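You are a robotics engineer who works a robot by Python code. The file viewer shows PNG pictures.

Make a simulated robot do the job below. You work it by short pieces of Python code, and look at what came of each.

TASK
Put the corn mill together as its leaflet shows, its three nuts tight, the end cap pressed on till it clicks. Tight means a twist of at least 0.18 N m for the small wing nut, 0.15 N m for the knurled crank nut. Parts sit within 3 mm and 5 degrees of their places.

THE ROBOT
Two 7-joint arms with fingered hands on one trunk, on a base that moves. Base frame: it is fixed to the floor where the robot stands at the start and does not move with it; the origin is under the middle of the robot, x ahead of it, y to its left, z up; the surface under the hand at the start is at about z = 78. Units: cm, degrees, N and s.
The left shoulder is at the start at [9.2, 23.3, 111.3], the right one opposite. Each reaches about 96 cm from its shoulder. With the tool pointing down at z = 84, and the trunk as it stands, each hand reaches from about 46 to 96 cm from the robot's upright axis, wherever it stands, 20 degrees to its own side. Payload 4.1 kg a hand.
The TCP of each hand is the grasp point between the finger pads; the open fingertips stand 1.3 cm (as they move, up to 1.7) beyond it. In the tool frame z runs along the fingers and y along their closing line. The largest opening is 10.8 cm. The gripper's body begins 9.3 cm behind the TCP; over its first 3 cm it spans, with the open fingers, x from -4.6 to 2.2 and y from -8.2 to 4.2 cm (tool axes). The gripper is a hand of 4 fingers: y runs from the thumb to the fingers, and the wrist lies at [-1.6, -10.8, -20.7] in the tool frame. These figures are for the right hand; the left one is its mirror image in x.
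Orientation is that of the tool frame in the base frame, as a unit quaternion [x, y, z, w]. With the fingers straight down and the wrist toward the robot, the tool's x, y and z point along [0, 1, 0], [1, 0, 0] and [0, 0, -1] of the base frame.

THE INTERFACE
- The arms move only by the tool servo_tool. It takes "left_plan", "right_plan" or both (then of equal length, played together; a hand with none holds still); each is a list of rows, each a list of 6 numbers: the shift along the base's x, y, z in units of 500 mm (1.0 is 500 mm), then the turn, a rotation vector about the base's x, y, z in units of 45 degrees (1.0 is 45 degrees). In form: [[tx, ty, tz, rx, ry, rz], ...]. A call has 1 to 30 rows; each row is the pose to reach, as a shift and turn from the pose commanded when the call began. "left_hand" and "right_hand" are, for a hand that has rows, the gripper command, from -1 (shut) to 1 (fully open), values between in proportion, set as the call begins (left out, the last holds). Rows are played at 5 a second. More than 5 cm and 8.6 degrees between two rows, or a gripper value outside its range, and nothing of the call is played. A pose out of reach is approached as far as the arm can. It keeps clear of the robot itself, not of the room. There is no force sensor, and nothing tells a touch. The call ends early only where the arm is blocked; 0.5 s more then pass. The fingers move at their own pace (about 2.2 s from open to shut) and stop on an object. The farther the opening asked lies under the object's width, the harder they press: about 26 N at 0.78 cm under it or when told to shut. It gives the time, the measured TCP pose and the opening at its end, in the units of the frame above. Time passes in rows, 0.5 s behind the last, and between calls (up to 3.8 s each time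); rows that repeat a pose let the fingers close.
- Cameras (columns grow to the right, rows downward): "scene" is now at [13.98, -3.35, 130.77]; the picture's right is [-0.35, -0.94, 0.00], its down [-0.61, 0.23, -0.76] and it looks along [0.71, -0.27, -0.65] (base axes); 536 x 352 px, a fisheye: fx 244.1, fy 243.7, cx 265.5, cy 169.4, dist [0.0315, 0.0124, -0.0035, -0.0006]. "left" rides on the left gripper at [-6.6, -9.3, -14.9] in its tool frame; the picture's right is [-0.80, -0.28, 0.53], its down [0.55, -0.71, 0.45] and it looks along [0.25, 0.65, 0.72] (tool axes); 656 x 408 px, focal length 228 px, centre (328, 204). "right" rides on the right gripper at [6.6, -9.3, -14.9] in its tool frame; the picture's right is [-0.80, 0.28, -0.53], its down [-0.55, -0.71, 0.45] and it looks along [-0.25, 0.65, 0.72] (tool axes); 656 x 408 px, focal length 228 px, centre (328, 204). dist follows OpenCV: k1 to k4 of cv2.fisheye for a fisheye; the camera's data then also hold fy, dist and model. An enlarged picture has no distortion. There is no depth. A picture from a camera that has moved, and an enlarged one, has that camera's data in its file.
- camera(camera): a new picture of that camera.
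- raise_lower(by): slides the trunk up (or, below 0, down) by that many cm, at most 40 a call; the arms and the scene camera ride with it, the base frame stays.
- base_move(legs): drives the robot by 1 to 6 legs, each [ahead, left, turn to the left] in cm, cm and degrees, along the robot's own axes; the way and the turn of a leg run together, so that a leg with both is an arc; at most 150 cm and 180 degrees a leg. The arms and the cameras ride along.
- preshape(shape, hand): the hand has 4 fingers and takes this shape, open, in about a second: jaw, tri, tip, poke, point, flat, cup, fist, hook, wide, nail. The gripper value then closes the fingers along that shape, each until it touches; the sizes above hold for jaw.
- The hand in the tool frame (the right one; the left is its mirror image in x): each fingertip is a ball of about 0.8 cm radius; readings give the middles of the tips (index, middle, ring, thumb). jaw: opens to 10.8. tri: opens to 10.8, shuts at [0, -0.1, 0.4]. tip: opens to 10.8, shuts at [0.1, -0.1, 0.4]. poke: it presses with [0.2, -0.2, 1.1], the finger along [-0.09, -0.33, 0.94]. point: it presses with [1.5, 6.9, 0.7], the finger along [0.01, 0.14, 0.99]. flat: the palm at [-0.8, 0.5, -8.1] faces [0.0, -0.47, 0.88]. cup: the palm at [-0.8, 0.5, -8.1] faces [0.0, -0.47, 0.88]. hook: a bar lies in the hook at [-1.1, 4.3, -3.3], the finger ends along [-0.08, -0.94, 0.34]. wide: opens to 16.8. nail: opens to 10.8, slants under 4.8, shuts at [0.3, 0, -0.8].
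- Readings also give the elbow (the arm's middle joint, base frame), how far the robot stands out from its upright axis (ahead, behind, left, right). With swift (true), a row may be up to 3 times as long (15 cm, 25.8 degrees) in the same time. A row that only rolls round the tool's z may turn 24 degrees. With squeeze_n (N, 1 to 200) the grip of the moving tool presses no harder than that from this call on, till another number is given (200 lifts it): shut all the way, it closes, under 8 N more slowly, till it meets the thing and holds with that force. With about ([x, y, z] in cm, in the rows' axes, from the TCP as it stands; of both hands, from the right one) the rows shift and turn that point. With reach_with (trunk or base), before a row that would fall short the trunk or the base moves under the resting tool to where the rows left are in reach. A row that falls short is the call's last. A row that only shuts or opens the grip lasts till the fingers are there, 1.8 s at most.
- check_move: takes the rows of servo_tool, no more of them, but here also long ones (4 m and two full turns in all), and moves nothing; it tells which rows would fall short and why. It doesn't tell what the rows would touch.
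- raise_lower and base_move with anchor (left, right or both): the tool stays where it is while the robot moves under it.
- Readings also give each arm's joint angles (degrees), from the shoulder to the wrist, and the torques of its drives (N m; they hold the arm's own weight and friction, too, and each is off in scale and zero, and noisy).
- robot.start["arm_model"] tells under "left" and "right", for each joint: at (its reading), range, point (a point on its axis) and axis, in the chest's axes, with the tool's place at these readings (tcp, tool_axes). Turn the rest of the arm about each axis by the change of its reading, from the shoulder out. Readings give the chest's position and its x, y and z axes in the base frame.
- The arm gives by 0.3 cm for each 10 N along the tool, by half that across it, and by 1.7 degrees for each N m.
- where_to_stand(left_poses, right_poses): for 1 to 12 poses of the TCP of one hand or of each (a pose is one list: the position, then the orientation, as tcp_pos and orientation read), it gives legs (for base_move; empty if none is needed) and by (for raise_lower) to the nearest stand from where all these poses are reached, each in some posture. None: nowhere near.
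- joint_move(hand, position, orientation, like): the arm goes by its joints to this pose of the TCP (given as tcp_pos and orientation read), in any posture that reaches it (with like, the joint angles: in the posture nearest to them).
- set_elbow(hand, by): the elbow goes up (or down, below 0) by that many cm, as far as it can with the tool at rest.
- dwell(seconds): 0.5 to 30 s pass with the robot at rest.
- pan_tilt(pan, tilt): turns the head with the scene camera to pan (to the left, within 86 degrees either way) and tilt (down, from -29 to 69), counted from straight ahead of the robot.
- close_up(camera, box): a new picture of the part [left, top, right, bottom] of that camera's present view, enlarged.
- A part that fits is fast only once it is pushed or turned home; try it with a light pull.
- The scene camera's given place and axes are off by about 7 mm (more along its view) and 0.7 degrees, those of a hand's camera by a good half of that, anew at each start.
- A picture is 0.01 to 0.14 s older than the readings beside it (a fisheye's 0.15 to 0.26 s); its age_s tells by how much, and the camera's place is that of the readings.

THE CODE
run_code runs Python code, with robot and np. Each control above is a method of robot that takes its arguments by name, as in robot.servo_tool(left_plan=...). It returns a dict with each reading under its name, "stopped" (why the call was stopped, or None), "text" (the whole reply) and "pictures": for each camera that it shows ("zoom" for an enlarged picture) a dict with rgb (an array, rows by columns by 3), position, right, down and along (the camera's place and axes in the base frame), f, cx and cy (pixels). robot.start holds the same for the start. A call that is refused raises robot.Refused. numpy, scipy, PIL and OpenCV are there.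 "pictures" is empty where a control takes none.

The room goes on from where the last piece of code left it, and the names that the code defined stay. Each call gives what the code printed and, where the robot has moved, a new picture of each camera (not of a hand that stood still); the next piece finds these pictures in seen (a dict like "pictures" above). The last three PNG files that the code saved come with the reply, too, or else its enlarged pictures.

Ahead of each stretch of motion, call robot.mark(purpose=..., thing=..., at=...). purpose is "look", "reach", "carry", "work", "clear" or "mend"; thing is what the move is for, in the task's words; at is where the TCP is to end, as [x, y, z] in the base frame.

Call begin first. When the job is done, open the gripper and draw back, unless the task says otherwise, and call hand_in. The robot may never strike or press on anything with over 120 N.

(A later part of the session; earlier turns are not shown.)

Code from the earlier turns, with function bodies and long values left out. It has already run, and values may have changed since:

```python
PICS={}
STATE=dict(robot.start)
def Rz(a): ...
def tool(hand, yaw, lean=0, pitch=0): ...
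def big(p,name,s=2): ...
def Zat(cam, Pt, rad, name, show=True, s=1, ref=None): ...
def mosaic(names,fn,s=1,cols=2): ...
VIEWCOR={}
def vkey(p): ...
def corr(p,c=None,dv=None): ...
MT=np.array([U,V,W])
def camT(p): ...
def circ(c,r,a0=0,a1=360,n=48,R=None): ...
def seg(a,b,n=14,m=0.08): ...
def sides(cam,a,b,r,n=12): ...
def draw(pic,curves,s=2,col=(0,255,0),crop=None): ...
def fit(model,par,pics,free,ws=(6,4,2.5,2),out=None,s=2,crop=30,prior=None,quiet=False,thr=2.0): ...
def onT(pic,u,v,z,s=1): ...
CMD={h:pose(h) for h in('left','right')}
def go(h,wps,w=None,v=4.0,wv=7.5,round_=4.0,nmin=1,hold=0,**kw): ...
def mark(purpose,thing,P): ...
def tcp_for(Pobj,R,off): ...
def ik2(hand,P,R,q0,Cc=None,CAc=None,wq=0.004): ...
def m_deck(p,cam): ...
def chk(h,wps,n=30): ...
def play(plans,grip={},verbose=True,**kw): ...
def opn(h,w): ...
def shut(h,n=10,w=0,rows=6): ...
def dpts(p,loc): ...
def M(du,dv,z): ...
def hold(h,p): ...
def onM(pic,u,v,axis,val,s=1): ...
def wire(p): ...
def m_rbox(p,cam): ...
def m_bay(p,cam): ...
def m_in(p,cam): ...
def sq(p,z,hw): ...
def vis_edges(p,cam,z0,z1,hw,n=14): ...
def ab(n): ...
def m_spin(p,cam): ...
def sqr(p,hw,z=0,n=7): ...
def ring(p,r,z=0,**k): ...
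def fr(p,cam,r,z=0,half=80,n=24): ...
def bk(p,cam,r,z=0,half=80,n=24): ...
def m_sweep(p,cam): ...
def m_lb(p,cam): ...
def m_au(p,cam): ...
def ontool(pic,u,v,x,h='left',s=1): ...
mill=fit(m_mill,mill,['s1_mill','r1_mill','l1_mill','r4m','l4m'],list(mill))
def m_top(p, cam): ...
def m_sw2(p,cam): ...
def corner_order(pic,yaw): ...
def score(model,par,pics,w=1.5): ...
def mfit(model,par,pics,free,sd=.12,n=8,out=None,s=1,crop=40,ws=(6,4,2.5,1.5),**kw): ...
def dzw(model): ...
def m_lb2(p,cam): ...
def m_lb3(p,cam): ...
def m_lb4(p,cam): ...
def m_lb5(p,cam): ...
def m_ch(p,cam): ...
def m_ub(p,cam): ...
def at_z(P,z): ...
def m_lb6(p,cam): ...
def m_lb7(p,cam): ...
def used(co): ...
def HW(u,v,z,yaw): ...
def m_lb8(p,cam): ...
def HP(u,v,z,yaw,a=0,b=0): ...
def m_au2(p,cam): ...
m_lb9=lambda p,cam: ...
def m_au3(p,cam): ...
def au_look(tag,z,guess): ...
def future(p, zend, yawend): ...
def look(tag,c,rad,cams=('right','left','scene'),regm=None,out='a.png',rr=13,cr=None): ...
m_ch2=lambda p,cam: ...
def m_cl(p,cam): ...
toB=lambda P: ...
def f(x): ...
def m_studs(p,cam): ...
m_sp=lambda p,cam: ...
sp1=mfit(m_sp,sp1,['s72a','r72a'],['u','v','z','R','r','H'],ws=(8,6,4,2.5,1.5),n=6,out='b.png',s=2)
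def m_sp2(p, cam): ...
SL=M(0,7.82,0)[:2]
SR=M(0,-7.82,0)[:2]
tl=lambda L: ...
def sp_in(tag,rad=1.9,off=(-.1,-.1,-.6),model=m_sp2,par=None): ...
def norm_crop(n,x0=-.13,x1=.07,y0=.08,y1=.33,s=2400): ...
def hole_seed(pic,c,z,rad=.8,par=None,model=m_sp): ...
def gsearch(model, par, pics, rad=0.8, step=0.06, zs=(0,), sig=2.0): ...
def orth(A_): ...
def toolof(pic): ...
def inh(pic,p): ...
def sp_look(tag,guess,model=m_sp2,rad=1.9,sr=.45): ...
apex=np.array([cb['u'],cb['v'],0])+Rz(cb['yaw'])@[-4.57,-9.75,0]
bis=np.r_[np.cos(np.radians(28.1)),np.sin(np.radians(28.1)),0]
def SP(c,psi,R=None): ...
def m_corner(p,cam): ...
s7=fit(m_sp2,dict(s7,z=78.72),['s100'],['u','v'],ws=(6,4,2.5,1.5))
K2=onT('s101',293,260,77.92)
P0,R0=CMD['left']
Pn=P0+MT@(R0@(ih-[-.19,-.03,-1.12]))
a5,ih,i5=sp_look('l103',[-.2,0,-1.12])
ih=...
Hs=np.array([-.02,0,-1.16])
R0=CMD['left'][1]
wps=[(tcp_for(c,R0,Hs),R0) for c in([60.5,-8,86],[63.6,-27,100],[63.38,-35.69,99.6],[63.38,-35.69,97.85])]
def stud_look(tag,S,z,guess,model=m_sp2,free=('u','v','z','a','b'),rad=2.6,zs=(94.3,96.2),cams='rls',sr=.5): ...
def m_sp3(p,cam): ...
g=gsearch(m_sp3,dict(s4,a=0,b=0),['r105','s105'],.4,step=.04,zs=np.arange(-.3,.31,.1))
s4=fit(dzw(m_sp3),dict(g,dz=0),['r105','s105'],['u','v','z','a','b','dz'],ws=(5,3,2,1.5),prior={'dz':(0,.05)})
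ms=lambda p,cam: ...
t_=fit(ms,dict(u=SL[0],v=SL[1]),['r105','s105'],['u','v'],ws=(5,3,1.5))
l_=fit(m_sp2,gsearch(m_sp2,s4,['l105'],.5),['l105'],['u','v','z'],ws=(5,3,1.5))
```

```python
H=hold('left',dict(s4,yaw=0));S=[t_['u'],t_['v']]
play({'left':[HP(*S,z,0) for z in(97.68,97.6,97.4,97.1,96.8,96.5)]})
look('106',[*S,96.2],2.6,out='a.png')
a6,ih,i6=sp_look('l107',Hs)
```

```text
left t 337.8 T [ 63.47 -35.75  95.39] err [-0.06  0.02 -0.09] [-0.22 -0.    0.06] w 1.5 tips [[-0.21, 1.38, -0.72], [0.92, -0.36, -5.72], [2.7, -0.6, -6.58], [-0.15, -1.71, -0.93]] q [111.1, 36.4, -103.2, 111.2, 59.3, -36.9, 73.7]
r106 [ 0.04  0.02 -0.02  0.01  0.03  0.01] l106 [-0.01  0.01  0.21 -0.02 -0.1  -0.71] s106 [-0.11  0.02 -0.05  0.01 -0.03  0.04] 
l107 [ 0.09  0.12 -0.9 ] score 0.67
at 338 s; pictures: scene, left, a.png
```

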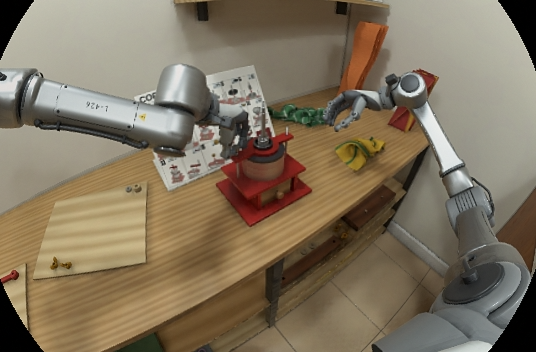

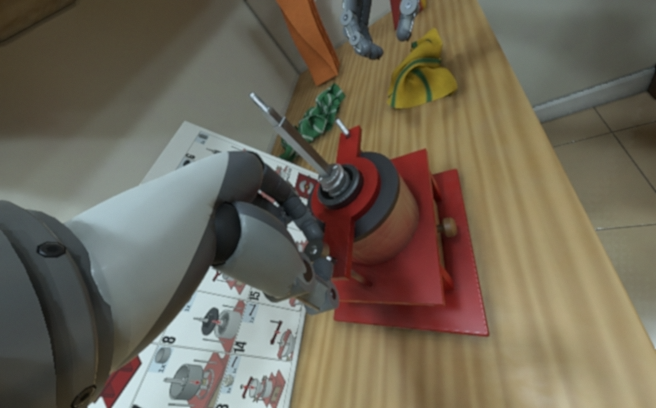

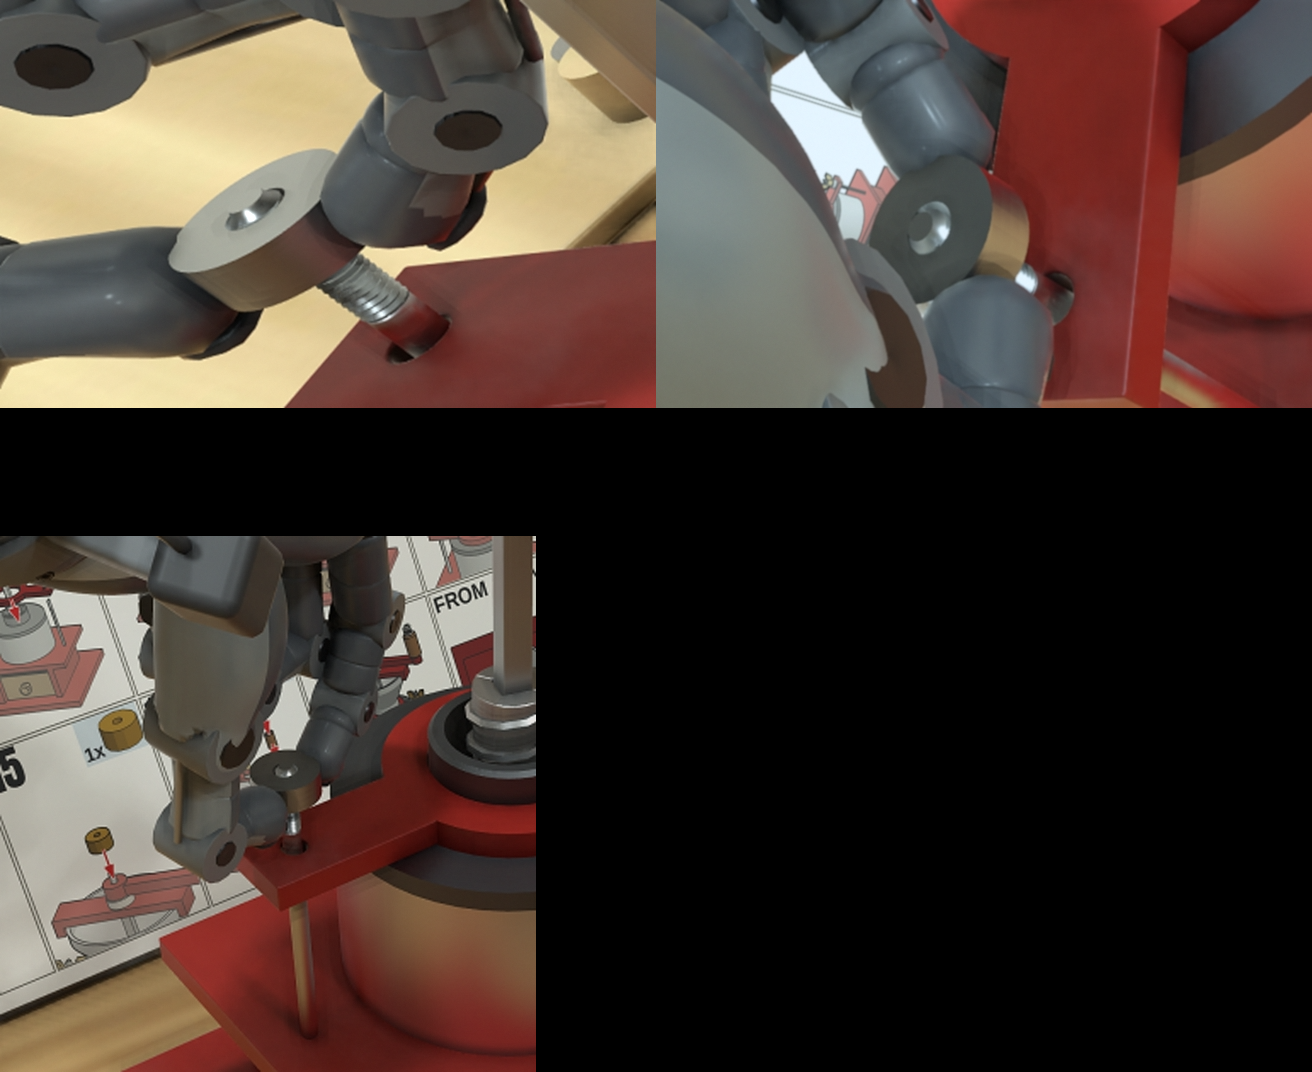

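```python
P0,R0=CMD['left']
go('left',[(P0+[0,0,-1.15],R0)],v=.5)
mark('clear','spacer',P0+[0,0,4])
opn('left',3.0)
Rs=tool('left',-25,0,3);Hs=np.array([-.19,-.05,-.57])
Pq=tcp_for([85.52,-7.29,79.35],Rs,Hs)
wps=[(P0+[0,0,3.2],R0),([70,-22,99],tool('left',-45,0,3)),(Pq+[-1,0,8],Rs),(Pq+[0,0,1.5],Rs)]
chk('left',wps)
mark('reach','spacer',Pq)
go('left',wps,v=3.8,round_=2.5)
a0,ih,i0=sp_look('l108',Hs+[0,0,1.5],model=m_sp,rad=2.4,sr=.6)
look('108b',[*SL,95],2.6,cams=('right','scene'),out=None)
q1=gsearch(m_sp,dict(sp1,u=SL[0],v=SL[1],z=94.62,a=0,b=0),['r108b','s108b'],.3,zs=np.arange(-.4,.41,.1));q1=fit(m_sp,q1,['r108b','s108b'],['u','v','z','a','b'],ws=(4,2.5,1.5))
mosaic([i0,'r108b','s108b'],'a.png')
```

```text
left t 340.0 T [ 63.45 -35.74  94.27] err [-0.08  0.02 -0.06] [-0.22 -0.    0.06] w 1.5 tips [[-0.21, 1.38, -0.72], [0.92, -0.36, -5.72], [2.7, -0.6, -6.58], [-0.15, -1.71, -0.93]] q [109.5, 36.1, -103.1, 111.2, 57.2, -37.3, 74.6]
left t 341.3 T [ 63.44 -35.76  94.27] err [-0.09  0.01 -0.06] [-0.22 -0.    0.06] w 3.0 tips [[-0.12, 2.28, -0.7], [0.91, -0.38, -5.23], [2.67, -0.78, -6.04], [0.04, -2.29, -0.94]] q [109.5, 36.1, -103.1, 111.2, 57.2, -37.3, 74.5]
7 rows: every row is in reach
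left t 345.1 T [85.6  -7.09 80.26] err [-0.07  0.06 -0.02] [ 0.14  0.08 -0.17] w 3.05 tips [[-0.12, 2.28, -0.7], [0.95, -0.35, -5.05], [2.66, -0.71, -6.02], [0.0, -2.44, -0.87]] q [89.4, 57.0, -112.1, 99.9, 42.2, -35.2, 85.9]
l108 [0.03 0.34 0.8 ] score 0.72
r108b [ 0.03  0.01 -0.02 -0.    0.09  0.06] s108b [-0.12  0.01 -0.06 -0.01 -0.01  0.01] 
{'u': 63.35, 'v': -35.71, 'z': 94.63, 'a': -0.01, 'b': 0.05} med px 0.25
at 345 s; pictures: scene, left, a.png
```

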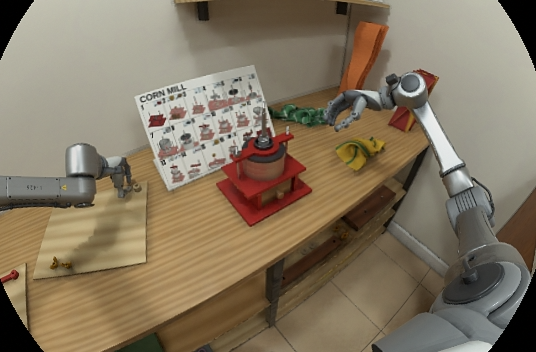

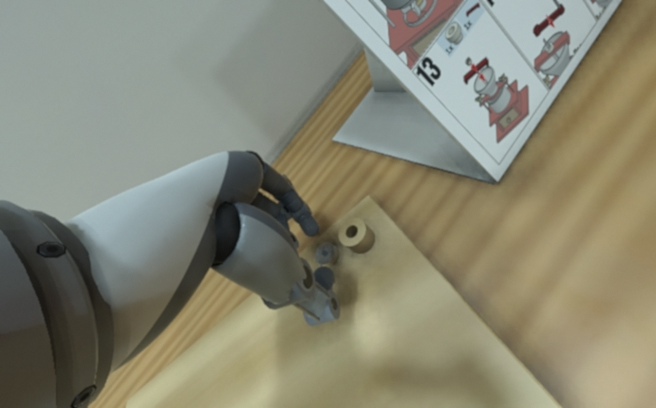

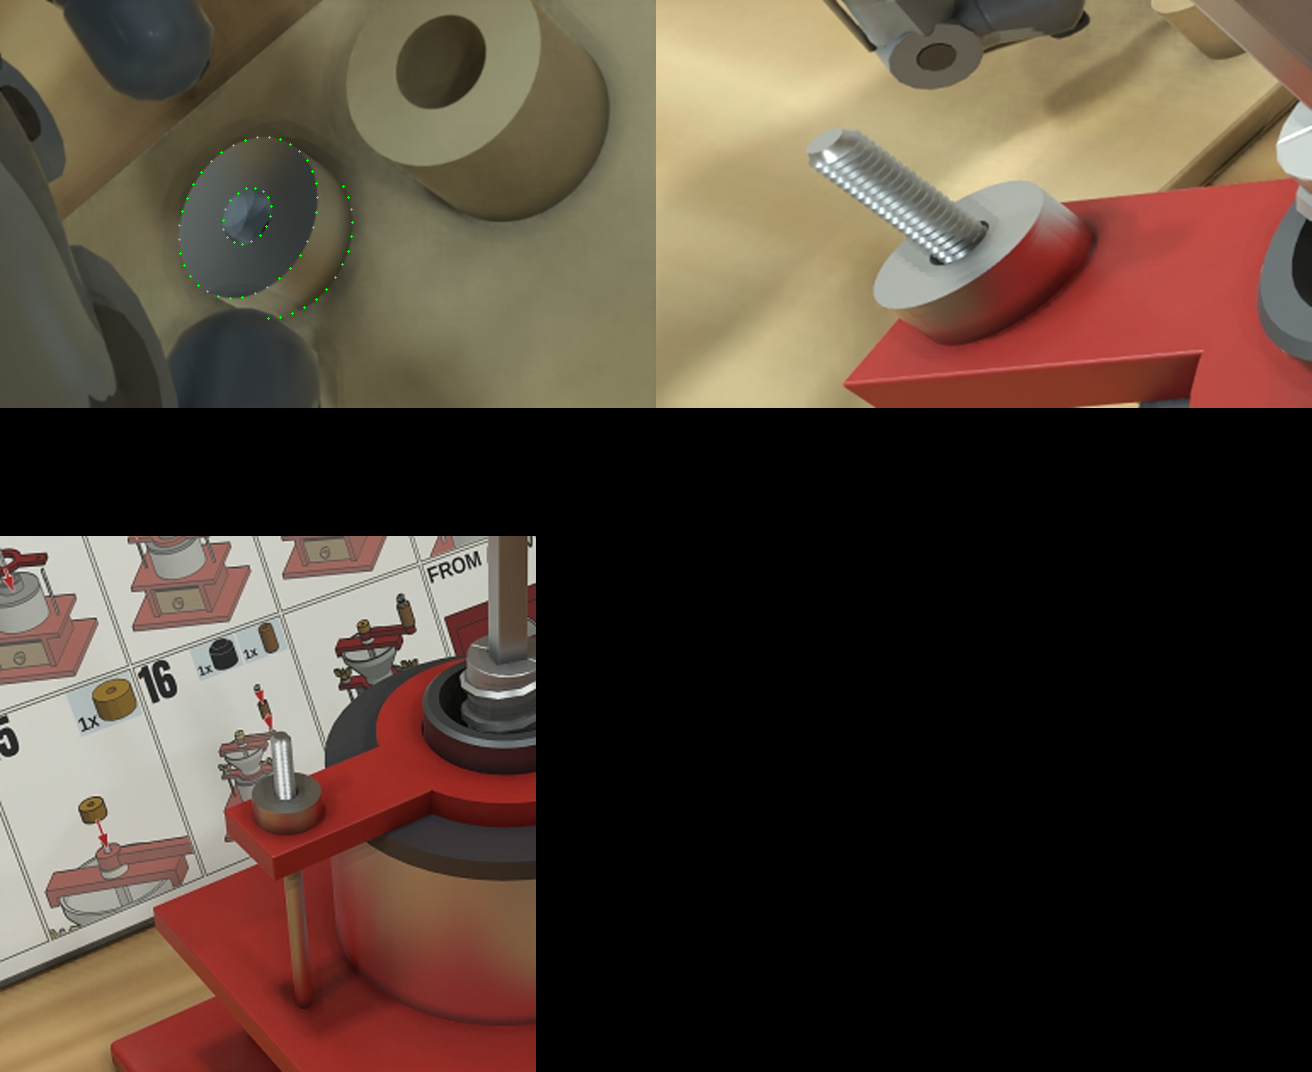

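```python
d=MT@(Rs@(ih-[-.19,-.05,-.57]));Pd=CMD['left'][0]+d;print(Pd)
go('left',[(at_z(Pd,Pd[2]+.9),Rs),(Pd,Rs)],v=.7,round_=.3)
shut('left',4,rows=9)
a1,ih,i1=sp_look('l109',Hs)
assert abs(ih[0]+.18)<.15 and STATE['left_width']<1.85
Pe=np.array([58.5,-4.93,78.66]);R2=tool('left',-62,0,3)
zz=lambda u:np.interp(u,[58.5,85.5],[78.66,Pd[2]])
wps=[([81,-5.0,zz(81)],tool('left',-16,0,3)),([72,-3,zz(72)],tool('left',-10,0,3)),([62.5,-2.9,zz(62.5)],tool('left',-28,0,3)),([59.6,-4.3,78.67],tool('left',-55,0,3)),(Pe,R2)]
chk('left',wps)
mark('carry','spacer',Pe)
go('left',wps,v=2.6,wv=7,round_=1.5)
a4,ih,i4=sp_look('l110',Hs)
for c in('scene','right'): Zat(c,at_z(apex,79),2.5,c[0]+'110',False)
s8=gsearch(m_sp2,dict(s7,u=58.3,v=-5.1,z=79.33),['s110'],.7);s8=fit(m_sp2,s8,['s110'],['u','v'],ws=(6,4,2.5,1.5));print(score(m_sp2,s8,['s110']))
print('from edges',(Rz(-16.9).T@(np.array([s8['u'],s8['v'],0])-K2))[:2])
mosaic([i1,i4,draw('s110',m_sp2(s8,camT(corr('s110')))+[seg(K2,K2+[0,0,.6],5,0)],1),'r110'],'a.png')
```

```text
[86.19 -7.15 78.93]
left t 346.5 T [86.18 -7.05 78.97] err [-0.01  0.09  0.04] [ 0.05 -0.   -0.07] w 3.05 tips [[-0.12, 2.28, -0.7], [0.95, -0.35, -5.05], [2.66, -0.71, -6.02], [0.08, -2.23, -0.8]] q [87.8, 56.0, -111.7, 97.8, 41.5, -34.4, 85.8]
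left t 349.0 T [86.17 -7.09 78.94] err [-0.01  0.06  0.01] [ 0.05 -0.   -0.02] w 1.44 tips [[-0.18, 1.47, -0.71], [1.01, -0.32, -5.96], [2.64, -0.52, -6.63], [-0.02, -1.48, -0.88]] q [87.8, 55.9, -111.7, 97.8, 41.4, -34.4, 85.8]
l109 [-0.25  0.03 -0.52] score 0.79
6 rows: every row is in reach
left t 352.9 T [58.56 -4.84 78.85] err [0.06 0.09 0.19] [ 0.14 -0.26 -0.07] w 1.39 tips [[-0.18, 1.47, -0.71], [1.0, -0.26, -6.12], [2.64, -0.52, -6.63], [-0.02, -1.48, -0.88]] q [83.7, 73.7, -119.7, 137.3, 8.4, -30.9, 80.9]
l110 [-0.23  0.03 -0.67] score 0.72
{'u': 58.32, 'v': -5.02} med px 0.2
0.8832908246945804
from edges [0.59 0.71]
at 353 s; pictures: scene, left, a.png
```

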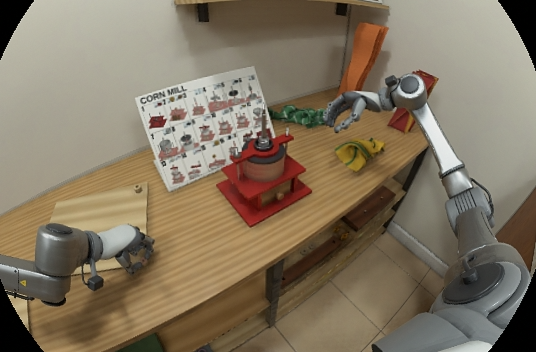

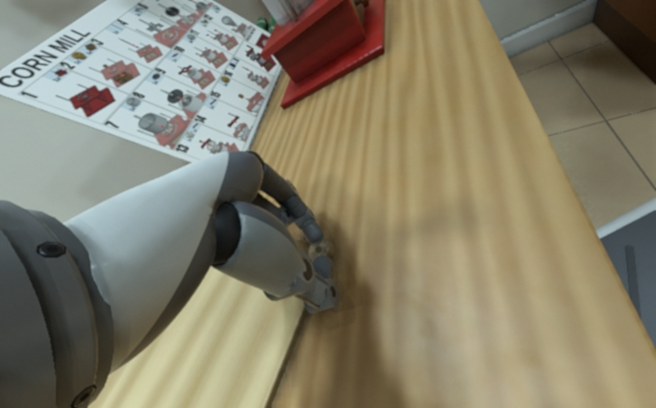

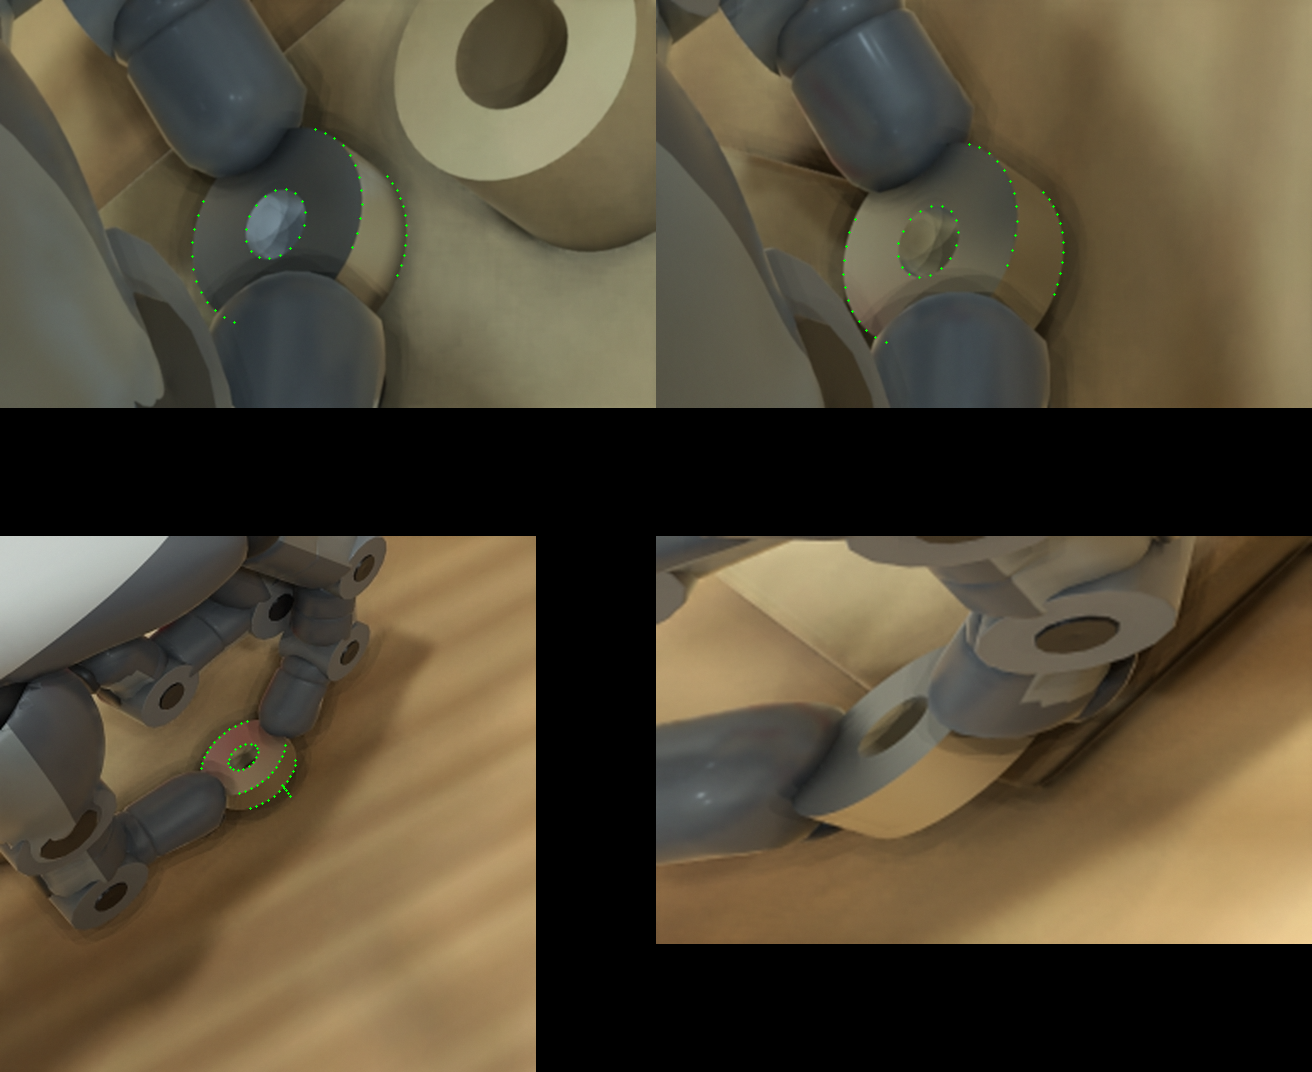

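```python
def m_bd(p,cam):
    c=np.array([p['u'],p['v'],77.92]);e1=Rz(p['yaw'])@[1,0,0];e2=Rz(p['yaw'])@[0,1,0]
    return [seg(c+e1*7,c+e1*27,30,0),seg(c+e2*p.get('a2',14),c+e2*30,20,0)]
Zat('scene',[70,0,78],20,'s110b',False);Zat('right',[66,-6,78],12,'r110b',False)
k1=fit(m_bd,dict(u=57.55,v=-5.5,yaw=-16.9),['s110b'],['u','v','yaw'],ws=(4,2.5,1.5),out='a.png',s=2)
big(PICS['r110b'],'b.png',2)
for n in('r101','r110'):
    print(n,camT(corr(n)),onT(n,*((1003-656,815-536) if n=='r101' else (1043-656,785-536)),77.92))
```

```text
{'u': 57.97, 'v': -5.37, 'yaw': -16.1} med px 0.2
r101 [ 48.14 -66.98 111.91] [57.66 -5.24 77.92]
r110 [ 48.16 -67.02 111.86] [57.96 -5.31 77.92]
at 353 s; pictures: a.png, b.png
```

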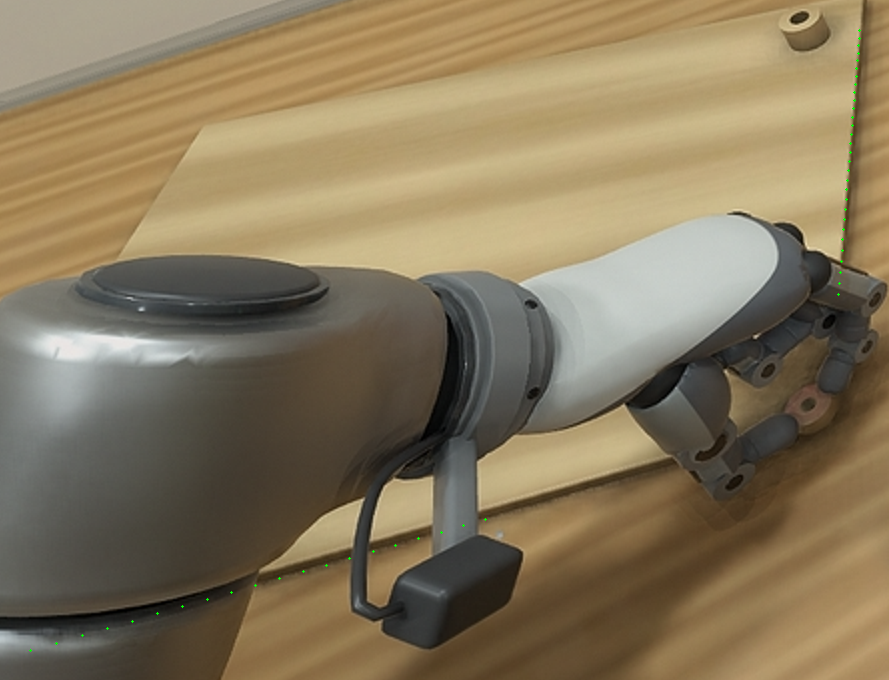

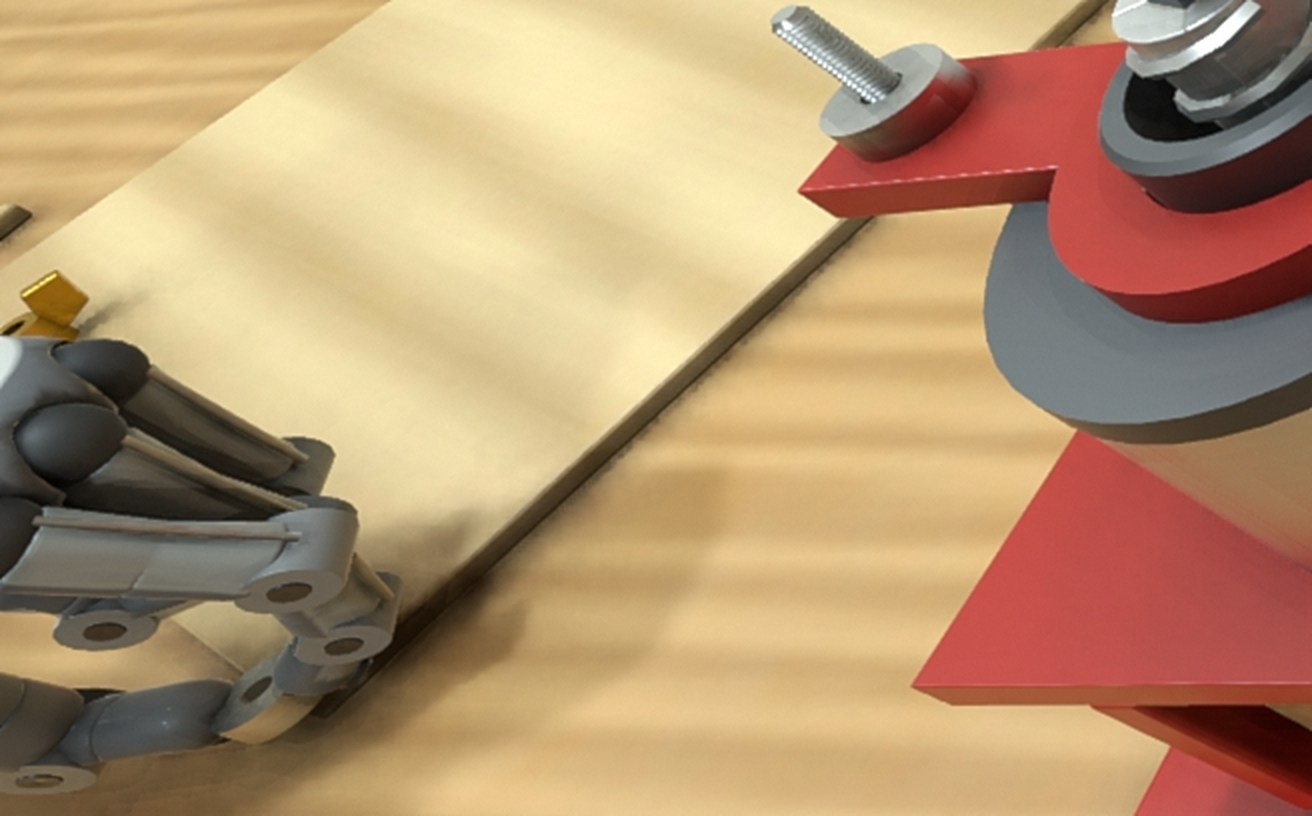

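```python
P0,R0=CMD['left'];P0=P0+Rz(-16.1)@[.28,.06,0]
play({'left':[((CMD['left'][0]+P0)/2,R0),(P0,R0)]})
Zat('scene',at_z(apex,79),2.5,'s111',False)
s8=gsearch(m_sp2,s8,['s111'],.6);s8=fit(m_sp2,s8,['s111'],['u','v'],ws=(6,4,2.5,1.5));e=(Rz(-16.1).T@np.array([s8['u']-k1['u'],s8['v']-k1['v'],0]))[:2];print('from edges',e,score(m_sp2,s8,['s111']))
assert min(e)>.33
play({'left':[(P0,R0),(P0,R0),(P0+[0,0,-.25],R0),(P0+[0,0,-.45],R0)]},{'left':2.7})
a5,ih,i5=sp_look('l112',[-.22,0,-1.15])
Zat('right',at_z(apex,79),2.5,'r112',False);mosaic([i5,'r112'],'a.png')
```

```text
left t 353.8 T [58.64 -4.85 78.72] err [-0.15  0.1   0.06] [ 0.09 -0.15 -0.07] w 1.42 tips [[-0.18, 1.47, -0.71], [1.0, -0.26, -6.12], [2.64, -0.52, -6.63], [-0.19, -1.57, -0.92]] q [83.8, 73.5, -119.7, 136.9, 8.7, -30.6, 80.8]
{'u': 58.39, 'v': -5.07} med px 0.02
from edges [0.32 0.39] 0.893930707704942
Traceback (most recent call last):
  File "code197", line 5, in <module>
    assert min(e)>.33
           ^^^^^^^^^^
AssertionError
at 354 s; pictures: scene, 1162_zoom.png
```

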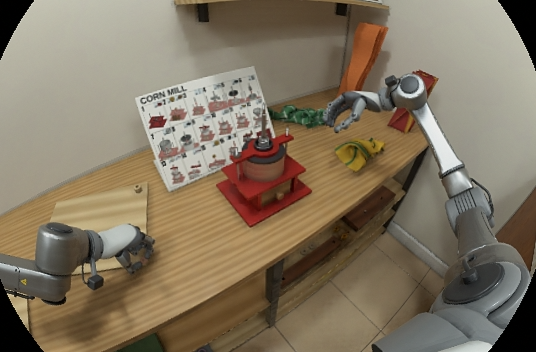

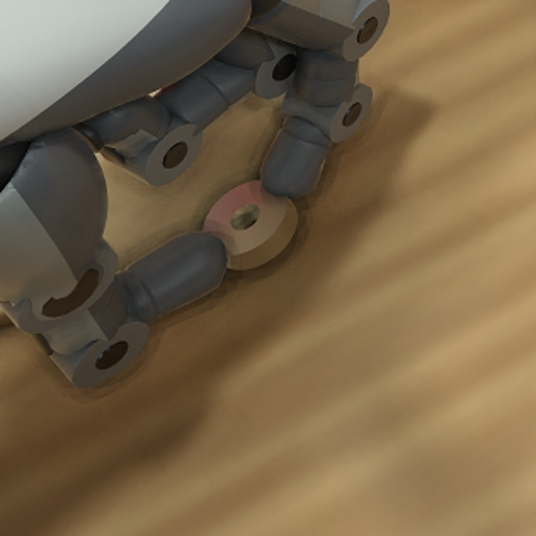

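```python
P0=CMD['left'][0]+.24*bis
play({'left':[(P0,R0)]})
play({'left':[(P0,R0),(P0,R0),(P0+[0,0,-.25],R0),(P0+[0,0,-.45],R0)]},{'left':2.7})
a5,ih,i5=sp_look('l112',[-.22,0,-1.15])
Zat('right',at_z(apex,79),2.5,'r112',False);mosaic([i5,'r112'],'a.png')
```

```text
left t 354.5 T [58.74 -4.81 78.81] err [-0.26  0.03  0.15] [ 0.09 -0.16 -0.19] w 1.41 tips [[-0.27, 1.5, -0.69], [1.0, -0.26, -6.12], [2.64, -0.52, -6.63], [-0.19, -1.57, -0.92]] q [83.9, 73.7, -119.7, 136.6, 8.9, -30.0, 80.6]
left t 356.4 T [59.05 -4.8  78.23] err [0.05 0.03 0.02] [ 0.04 -0.05 -0.08] w 2.72 tips [[-0.12, 2.23, -0.73], [1.07, -0.42, -5.12], [2.68, -0.83, -5.95], [-0.02, -2.19, -0.87]] q [83.0, 73.4, -119.4, 136.0, 8.3, -30.1, 80.6]
l112 [-0.39  0.01 -1.24] score 0.79
at 356 s; pictures: scene, left, a.png
```

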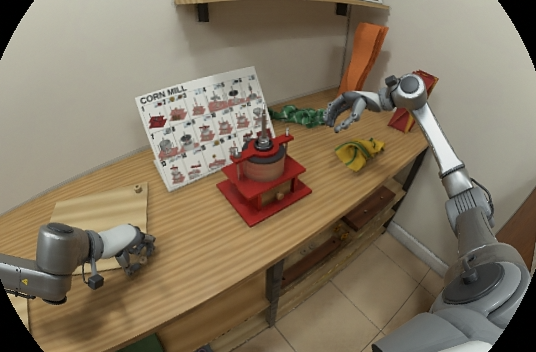

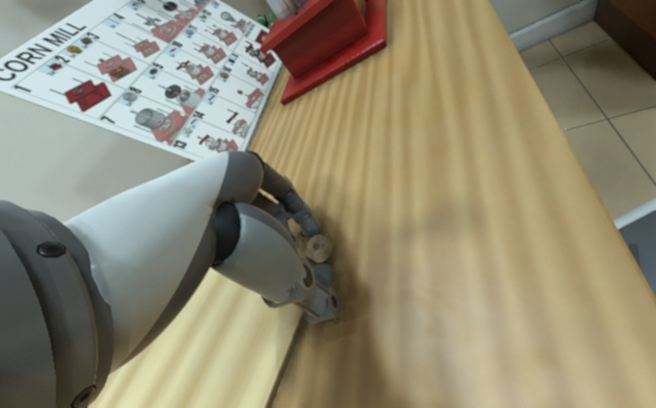

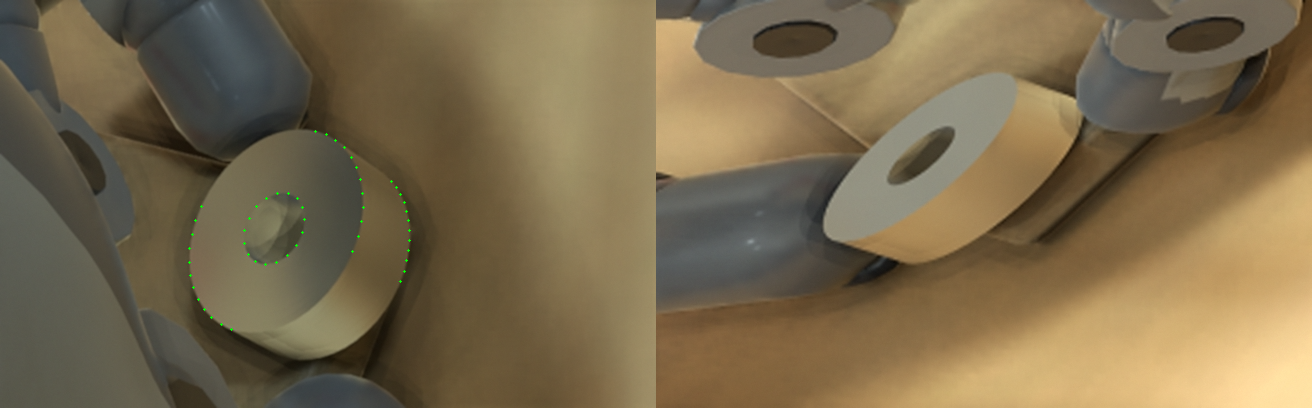

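```python
P0,R0=CMD['left'];Pn=P0+MT@(R0@(ih-[-.19,-.03,-1.2]))
play({'left':[((P0+Pn)/2,R0)]+[(Pn,R0)]*8},{'left':0},squeeze_n=4)
a5,ih,i5=sp_look('l113',[-.2,0,-1.2])
assert STATE['left_width']<2.0
mark('carry','spacer',M(0,-7.82,94.3))
play({'left':[(Pn+[0,0,z],R0) for z in(.4,1.0,1.6,2.0)]})
a6,ih,i6=sp_look('l114',[-.2,0,-1.2]);mosaic([i5,i6],'a.png')
Hs=ih.copy();R3=tool('left',-12,0,3)
wps=[(tcp_for(c,R,Hs),R) for c,R in(([60.5,-8,87],R0),([63,-30,108],tool('left',-35,0,3)),([63.6,-43.5,111],tool('left',-18,0,3)),([63.65,-51.5,109.5],R3),([63.65,-51.31,97.85],R3))]
chk('left',wps+[(wps[-1][0]-[0,0,2.5],R3)])
qq=STATE['left_joint angles']
for P,R in wps:
    qq,e=ik2('left',P,R,qq);print(qq.round(0),round(e,2))
```

```text
left t 358.3 T [58.84 -4.94 78.35] err [0.   0.03 0.1 ] [ 0.04 -0.05 -0.08] w 1.94 tips [[-0.23, 1.61, -0.77], [0.87, -0.41, -5.87], [2.75, -0.62, -6.7], [-0.1, -1.66, -0.93]] q [82.8, 73.2, -119.2, 136.4, 8.2, -30.6, 80.8]
l113 [-0.04  0.01 -1.2 ] score 0.65
left t 359.6 T [58.74 -4.91 80.26] err [-0.1   0.05  0.01] [ 0.04 -0.05 -0.08] w 1.62 tips [[-0.19, 1.53, -0.62], [0.86, -0.41, -5.83], [2.72, -0.54, -6.64], [-0.13, -1.63, -0.92]] q [86.4, 74.6, -120.2, 138.2, 11.6, -30.4, 79.4]
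l114 [-0.02  0.09 -1.07] score 0.47
11 rows: every row is in reach
[  99.   72. -122.  138.   25.  -29.   78.] 0.0
[ 127.   42. -103.  117.   77.  -53.   90.] 0.01
[130.  18. -98.  86.  90. -67.  94.] 0.0
[128.   1. -97.  60.  94. -72.  89.] 0.0
[ 121.   -0. -104.   69.   86.  -66.  101.] 0.0
at 360 s; pictures: scene, left, a.png
```

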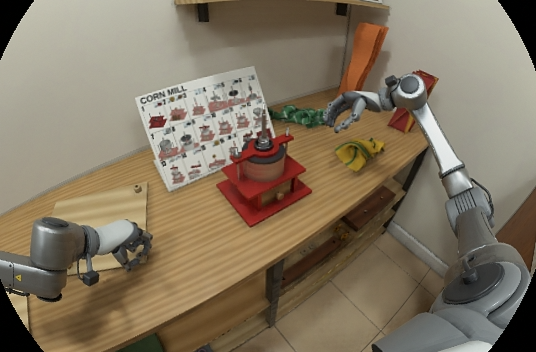

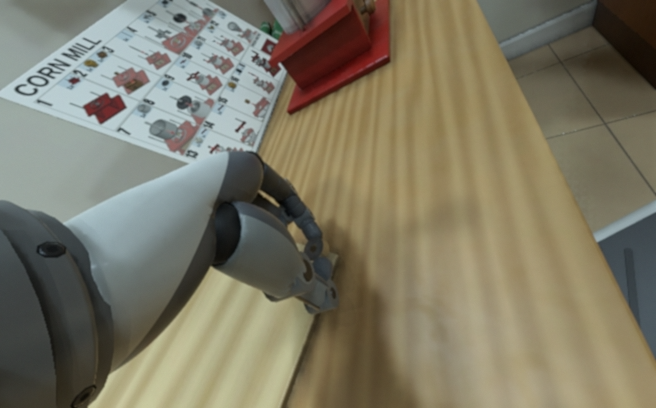

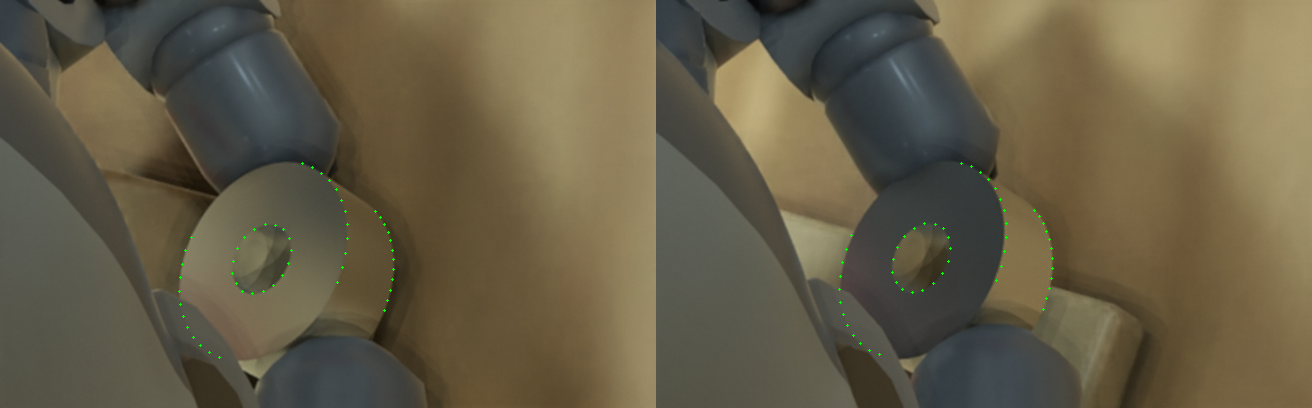

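```python
Hs=np.array([-.02,.02,-1.15])
wps=[(tcp_for(c,R,Hs),R) for c,R in(([60.5,-8,87],R0),([63,-30,108],tool('left',-35,0,3)),([63.6,-43.5,111],tool('left',-18,0,3)),([63.65,-51.5,109.5],R3),([63.65,-51.31,97.85],R3))]
go('left',wps,v=3.8,round_=2.5)
def m_reg(p,cam):
    o=[];R=Rz(p['yaw'])
    for j in(1,-1):
        s=M(0,j*7.82,0);o+=sides(cam,s+[0,0,87],s+[0,0,92.3],.275)
    c=np.array([63.52,-43.45,92.95]);a=np.degrees(np.arctan2(cam[1]-c[1],cam[0]-c[0]))
    return m_deck(p,cam)+o+[circ(c,5.6,110,250,30),circ(c-[0,0,.69],5.6,a-60,a+60,24),circ(c-[0,0,6.66],5.6,a-70,a+70,24)]
def m_regd(p,cam): return m_reg(p,cam)
_look=look
def look(tag,c,rad,cams=('right','left','scene'),regm=None,out='a.png',rr=13,cr=None): return _look(tag,c,rad,cams,m_reg if regm is None else regm,out,rr,cr)
look('115',[*SR,97],2.4,out=None)
VIEWCOR.pop(vkey(PICS['l115']),None)
mosaic(['r115','l115','s115',draw('r115m',m_reg(mill,camT(corr('r115m'))),1)],'a.png')
```

```text
left t 364.7 T [ 63.57 -51.37  96.58] err [-0.12 -0.07 -0.12] [-0.01 -0.29  0.12] w 1.42 tips [[-0.23, 1.51, -0.71], [0.86, -0.41, -5.83], [2.67, -0.74, -6.61], [-0.13, -1.63, -0.92]] q [117.3, 1.1, -97.2, 70.1, 78.8, -71.3, 101.4]
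r115 [ 0.01 -0.04 -0.03 -0.08  0.1   0.02] l115 [-0.04 -0.4   0.22 -0.87  0.17 -0.04] s115 [-0.15 -0.04 -0.13 -0.04  0.02  0.06]
at 365 s; pictures: scene, left, a.png
```

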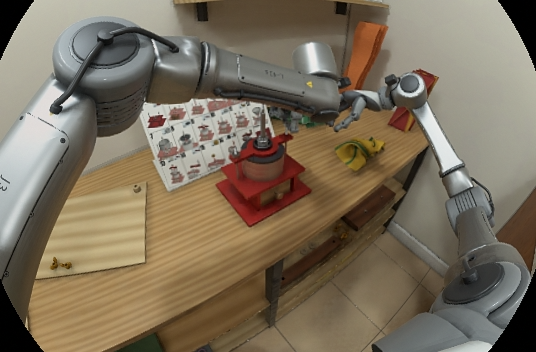

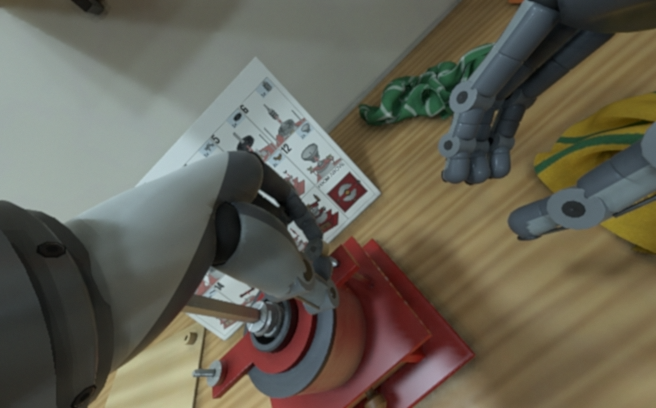

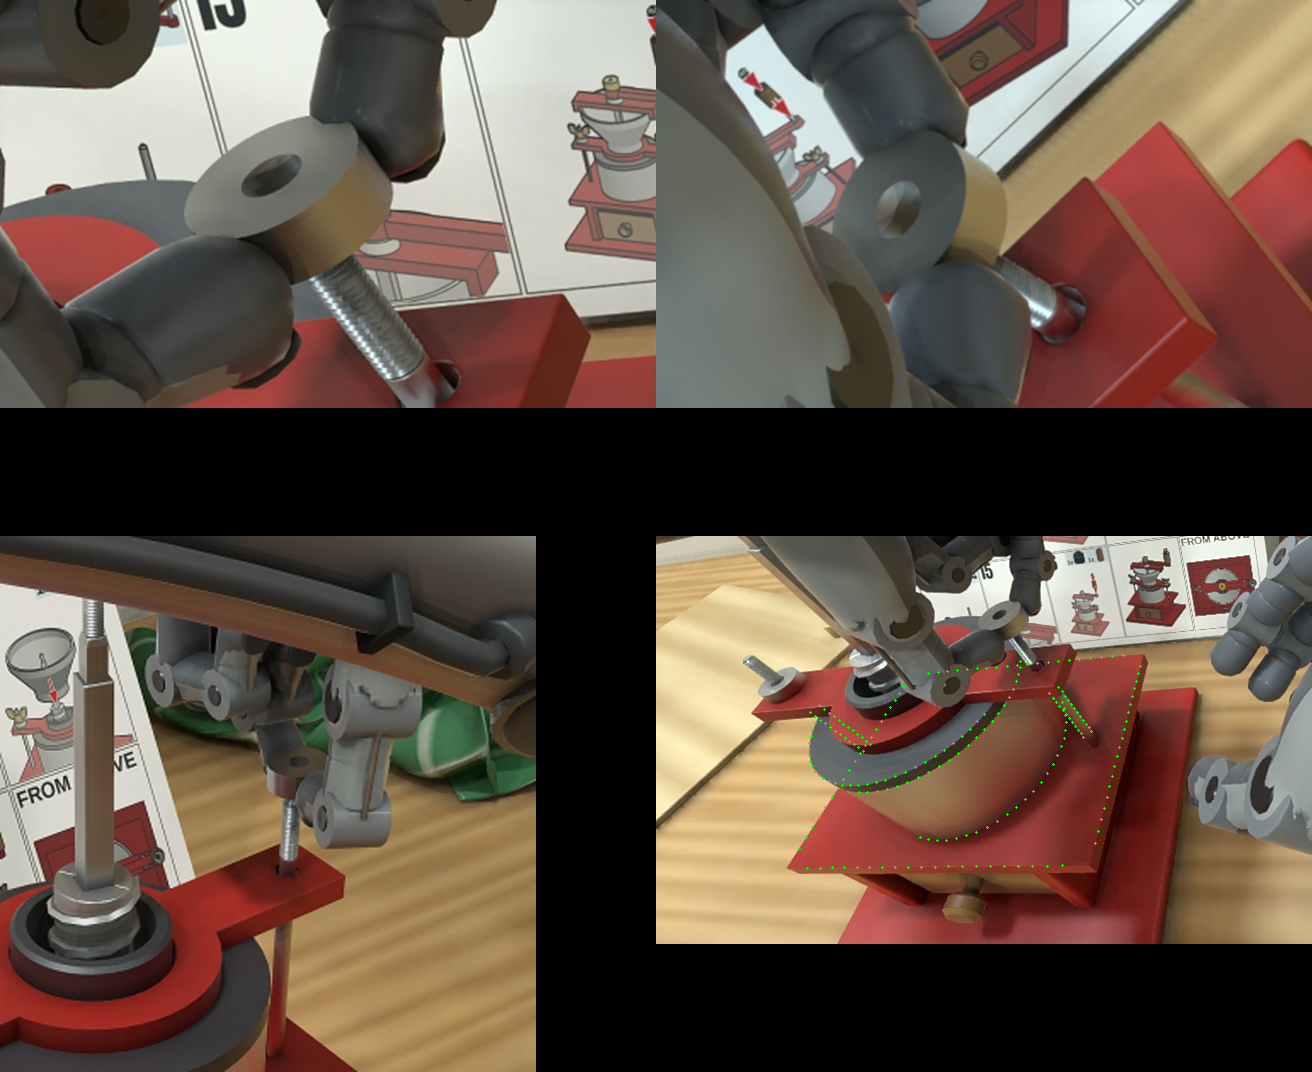

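```python
g=gsearch(m_sp3,dict(s4,u=SR[0],v=SR[1],z=97.75,a=0,b=0,py=-12),['r115','s115'],.4,step=.04,zs=np.arange(-.3,.31,.1))
s4=fit(dzw(m_sp3),dict(g,dz=0),['r115','s115'],['u','v','z','a','b','dz'],ws=(5,3,2,1.5),prior={'dz':(0,.05)})
ms=lambda p,cam:sides(cam,[p['u'],p['v'],94.4],[p['u'],p['v'],96.1],.29,14)
t_=fit(ms,dict(u=SR[0],v=SR[1]),['r115','s115'],['u','v'],ws=(8,5,3,1.5))
mosaic([draw(n,dzw(m_sp3)(s4,camT(corr(n)))+ms(t_,camT(corr(n))),2,crop=60) for n in('r115','s115')],'a.png');print(dpts(s4,[[0,0,-.8]]))
```

```text
{'u': 63.66, 'v': -51.44, 'z': 97.87, 'a': -1.52, 'b': 2.69, 'dz': -0.13} med px 0.22
{'u': 63.67, 'v': -51.29} med px 0.21
[[ 63.62 -51.46  97.07]]
at 365 s; pictures: a.png
```

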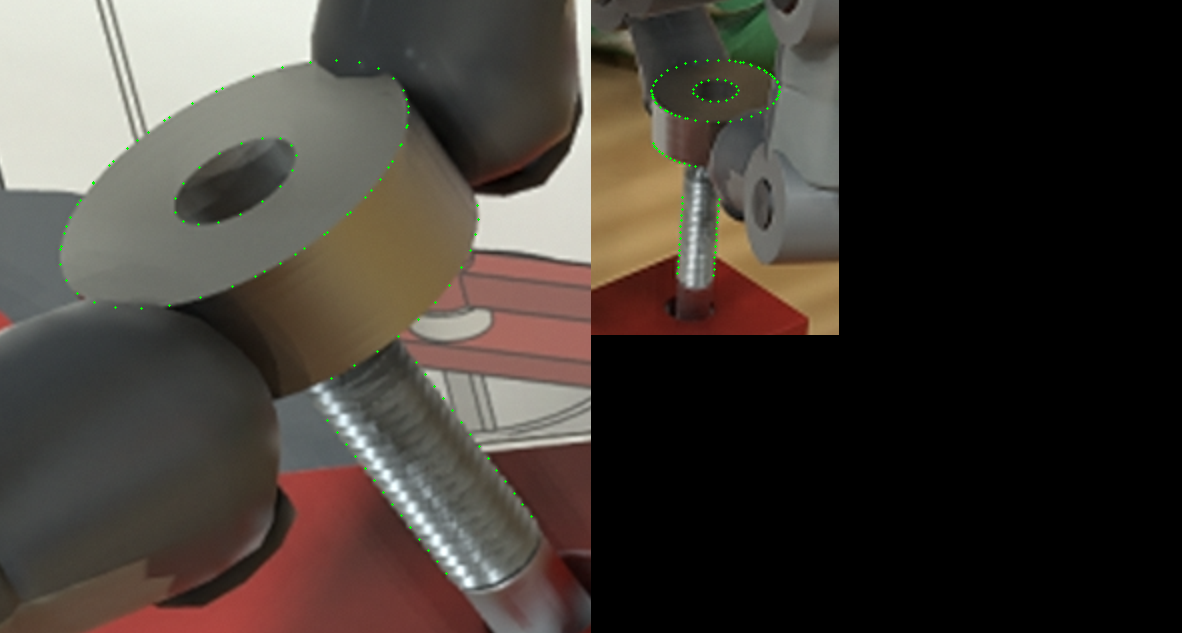

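```python
H=hold('left',dict(s4,yaw=0));S=[t_['u'],t_['v']]
play({'left':[HP(*S,z,0) for z in(97.85,97.75,97.55,97.25,96.95,96.65)]})
look('116',[*S,96.2],2.6,out='a.png');VIEWCOR.pop(vkey(PICS['l116']),None)
```

```text
left t 366.4 T [ 63.79 -51.05  95.44] err [ 0.03  0.07 -0.05] [0.03 0.34 0.11] w 1.51 tips [[-0.23, 1.51, -0.71], [0.86, -0.41, -5.83], [2.67, -0.74, -6.61], [-0.13, -1.63, -0.92]] q [117.0, 0.1, -98.8, 70.8, 76.9, -72.1, 102.7]
r116 [-0.01 -0.01 -0.03 -0.02  0.27 -0.04] l116 [ 0.06 -0.13 -0.02 -0.41  0.03 -0.01] s116 [-0.18 -0.05 -0.12 -0.06  0.04  0.03]
at 366 s; pictures: scene, left, a.png
```

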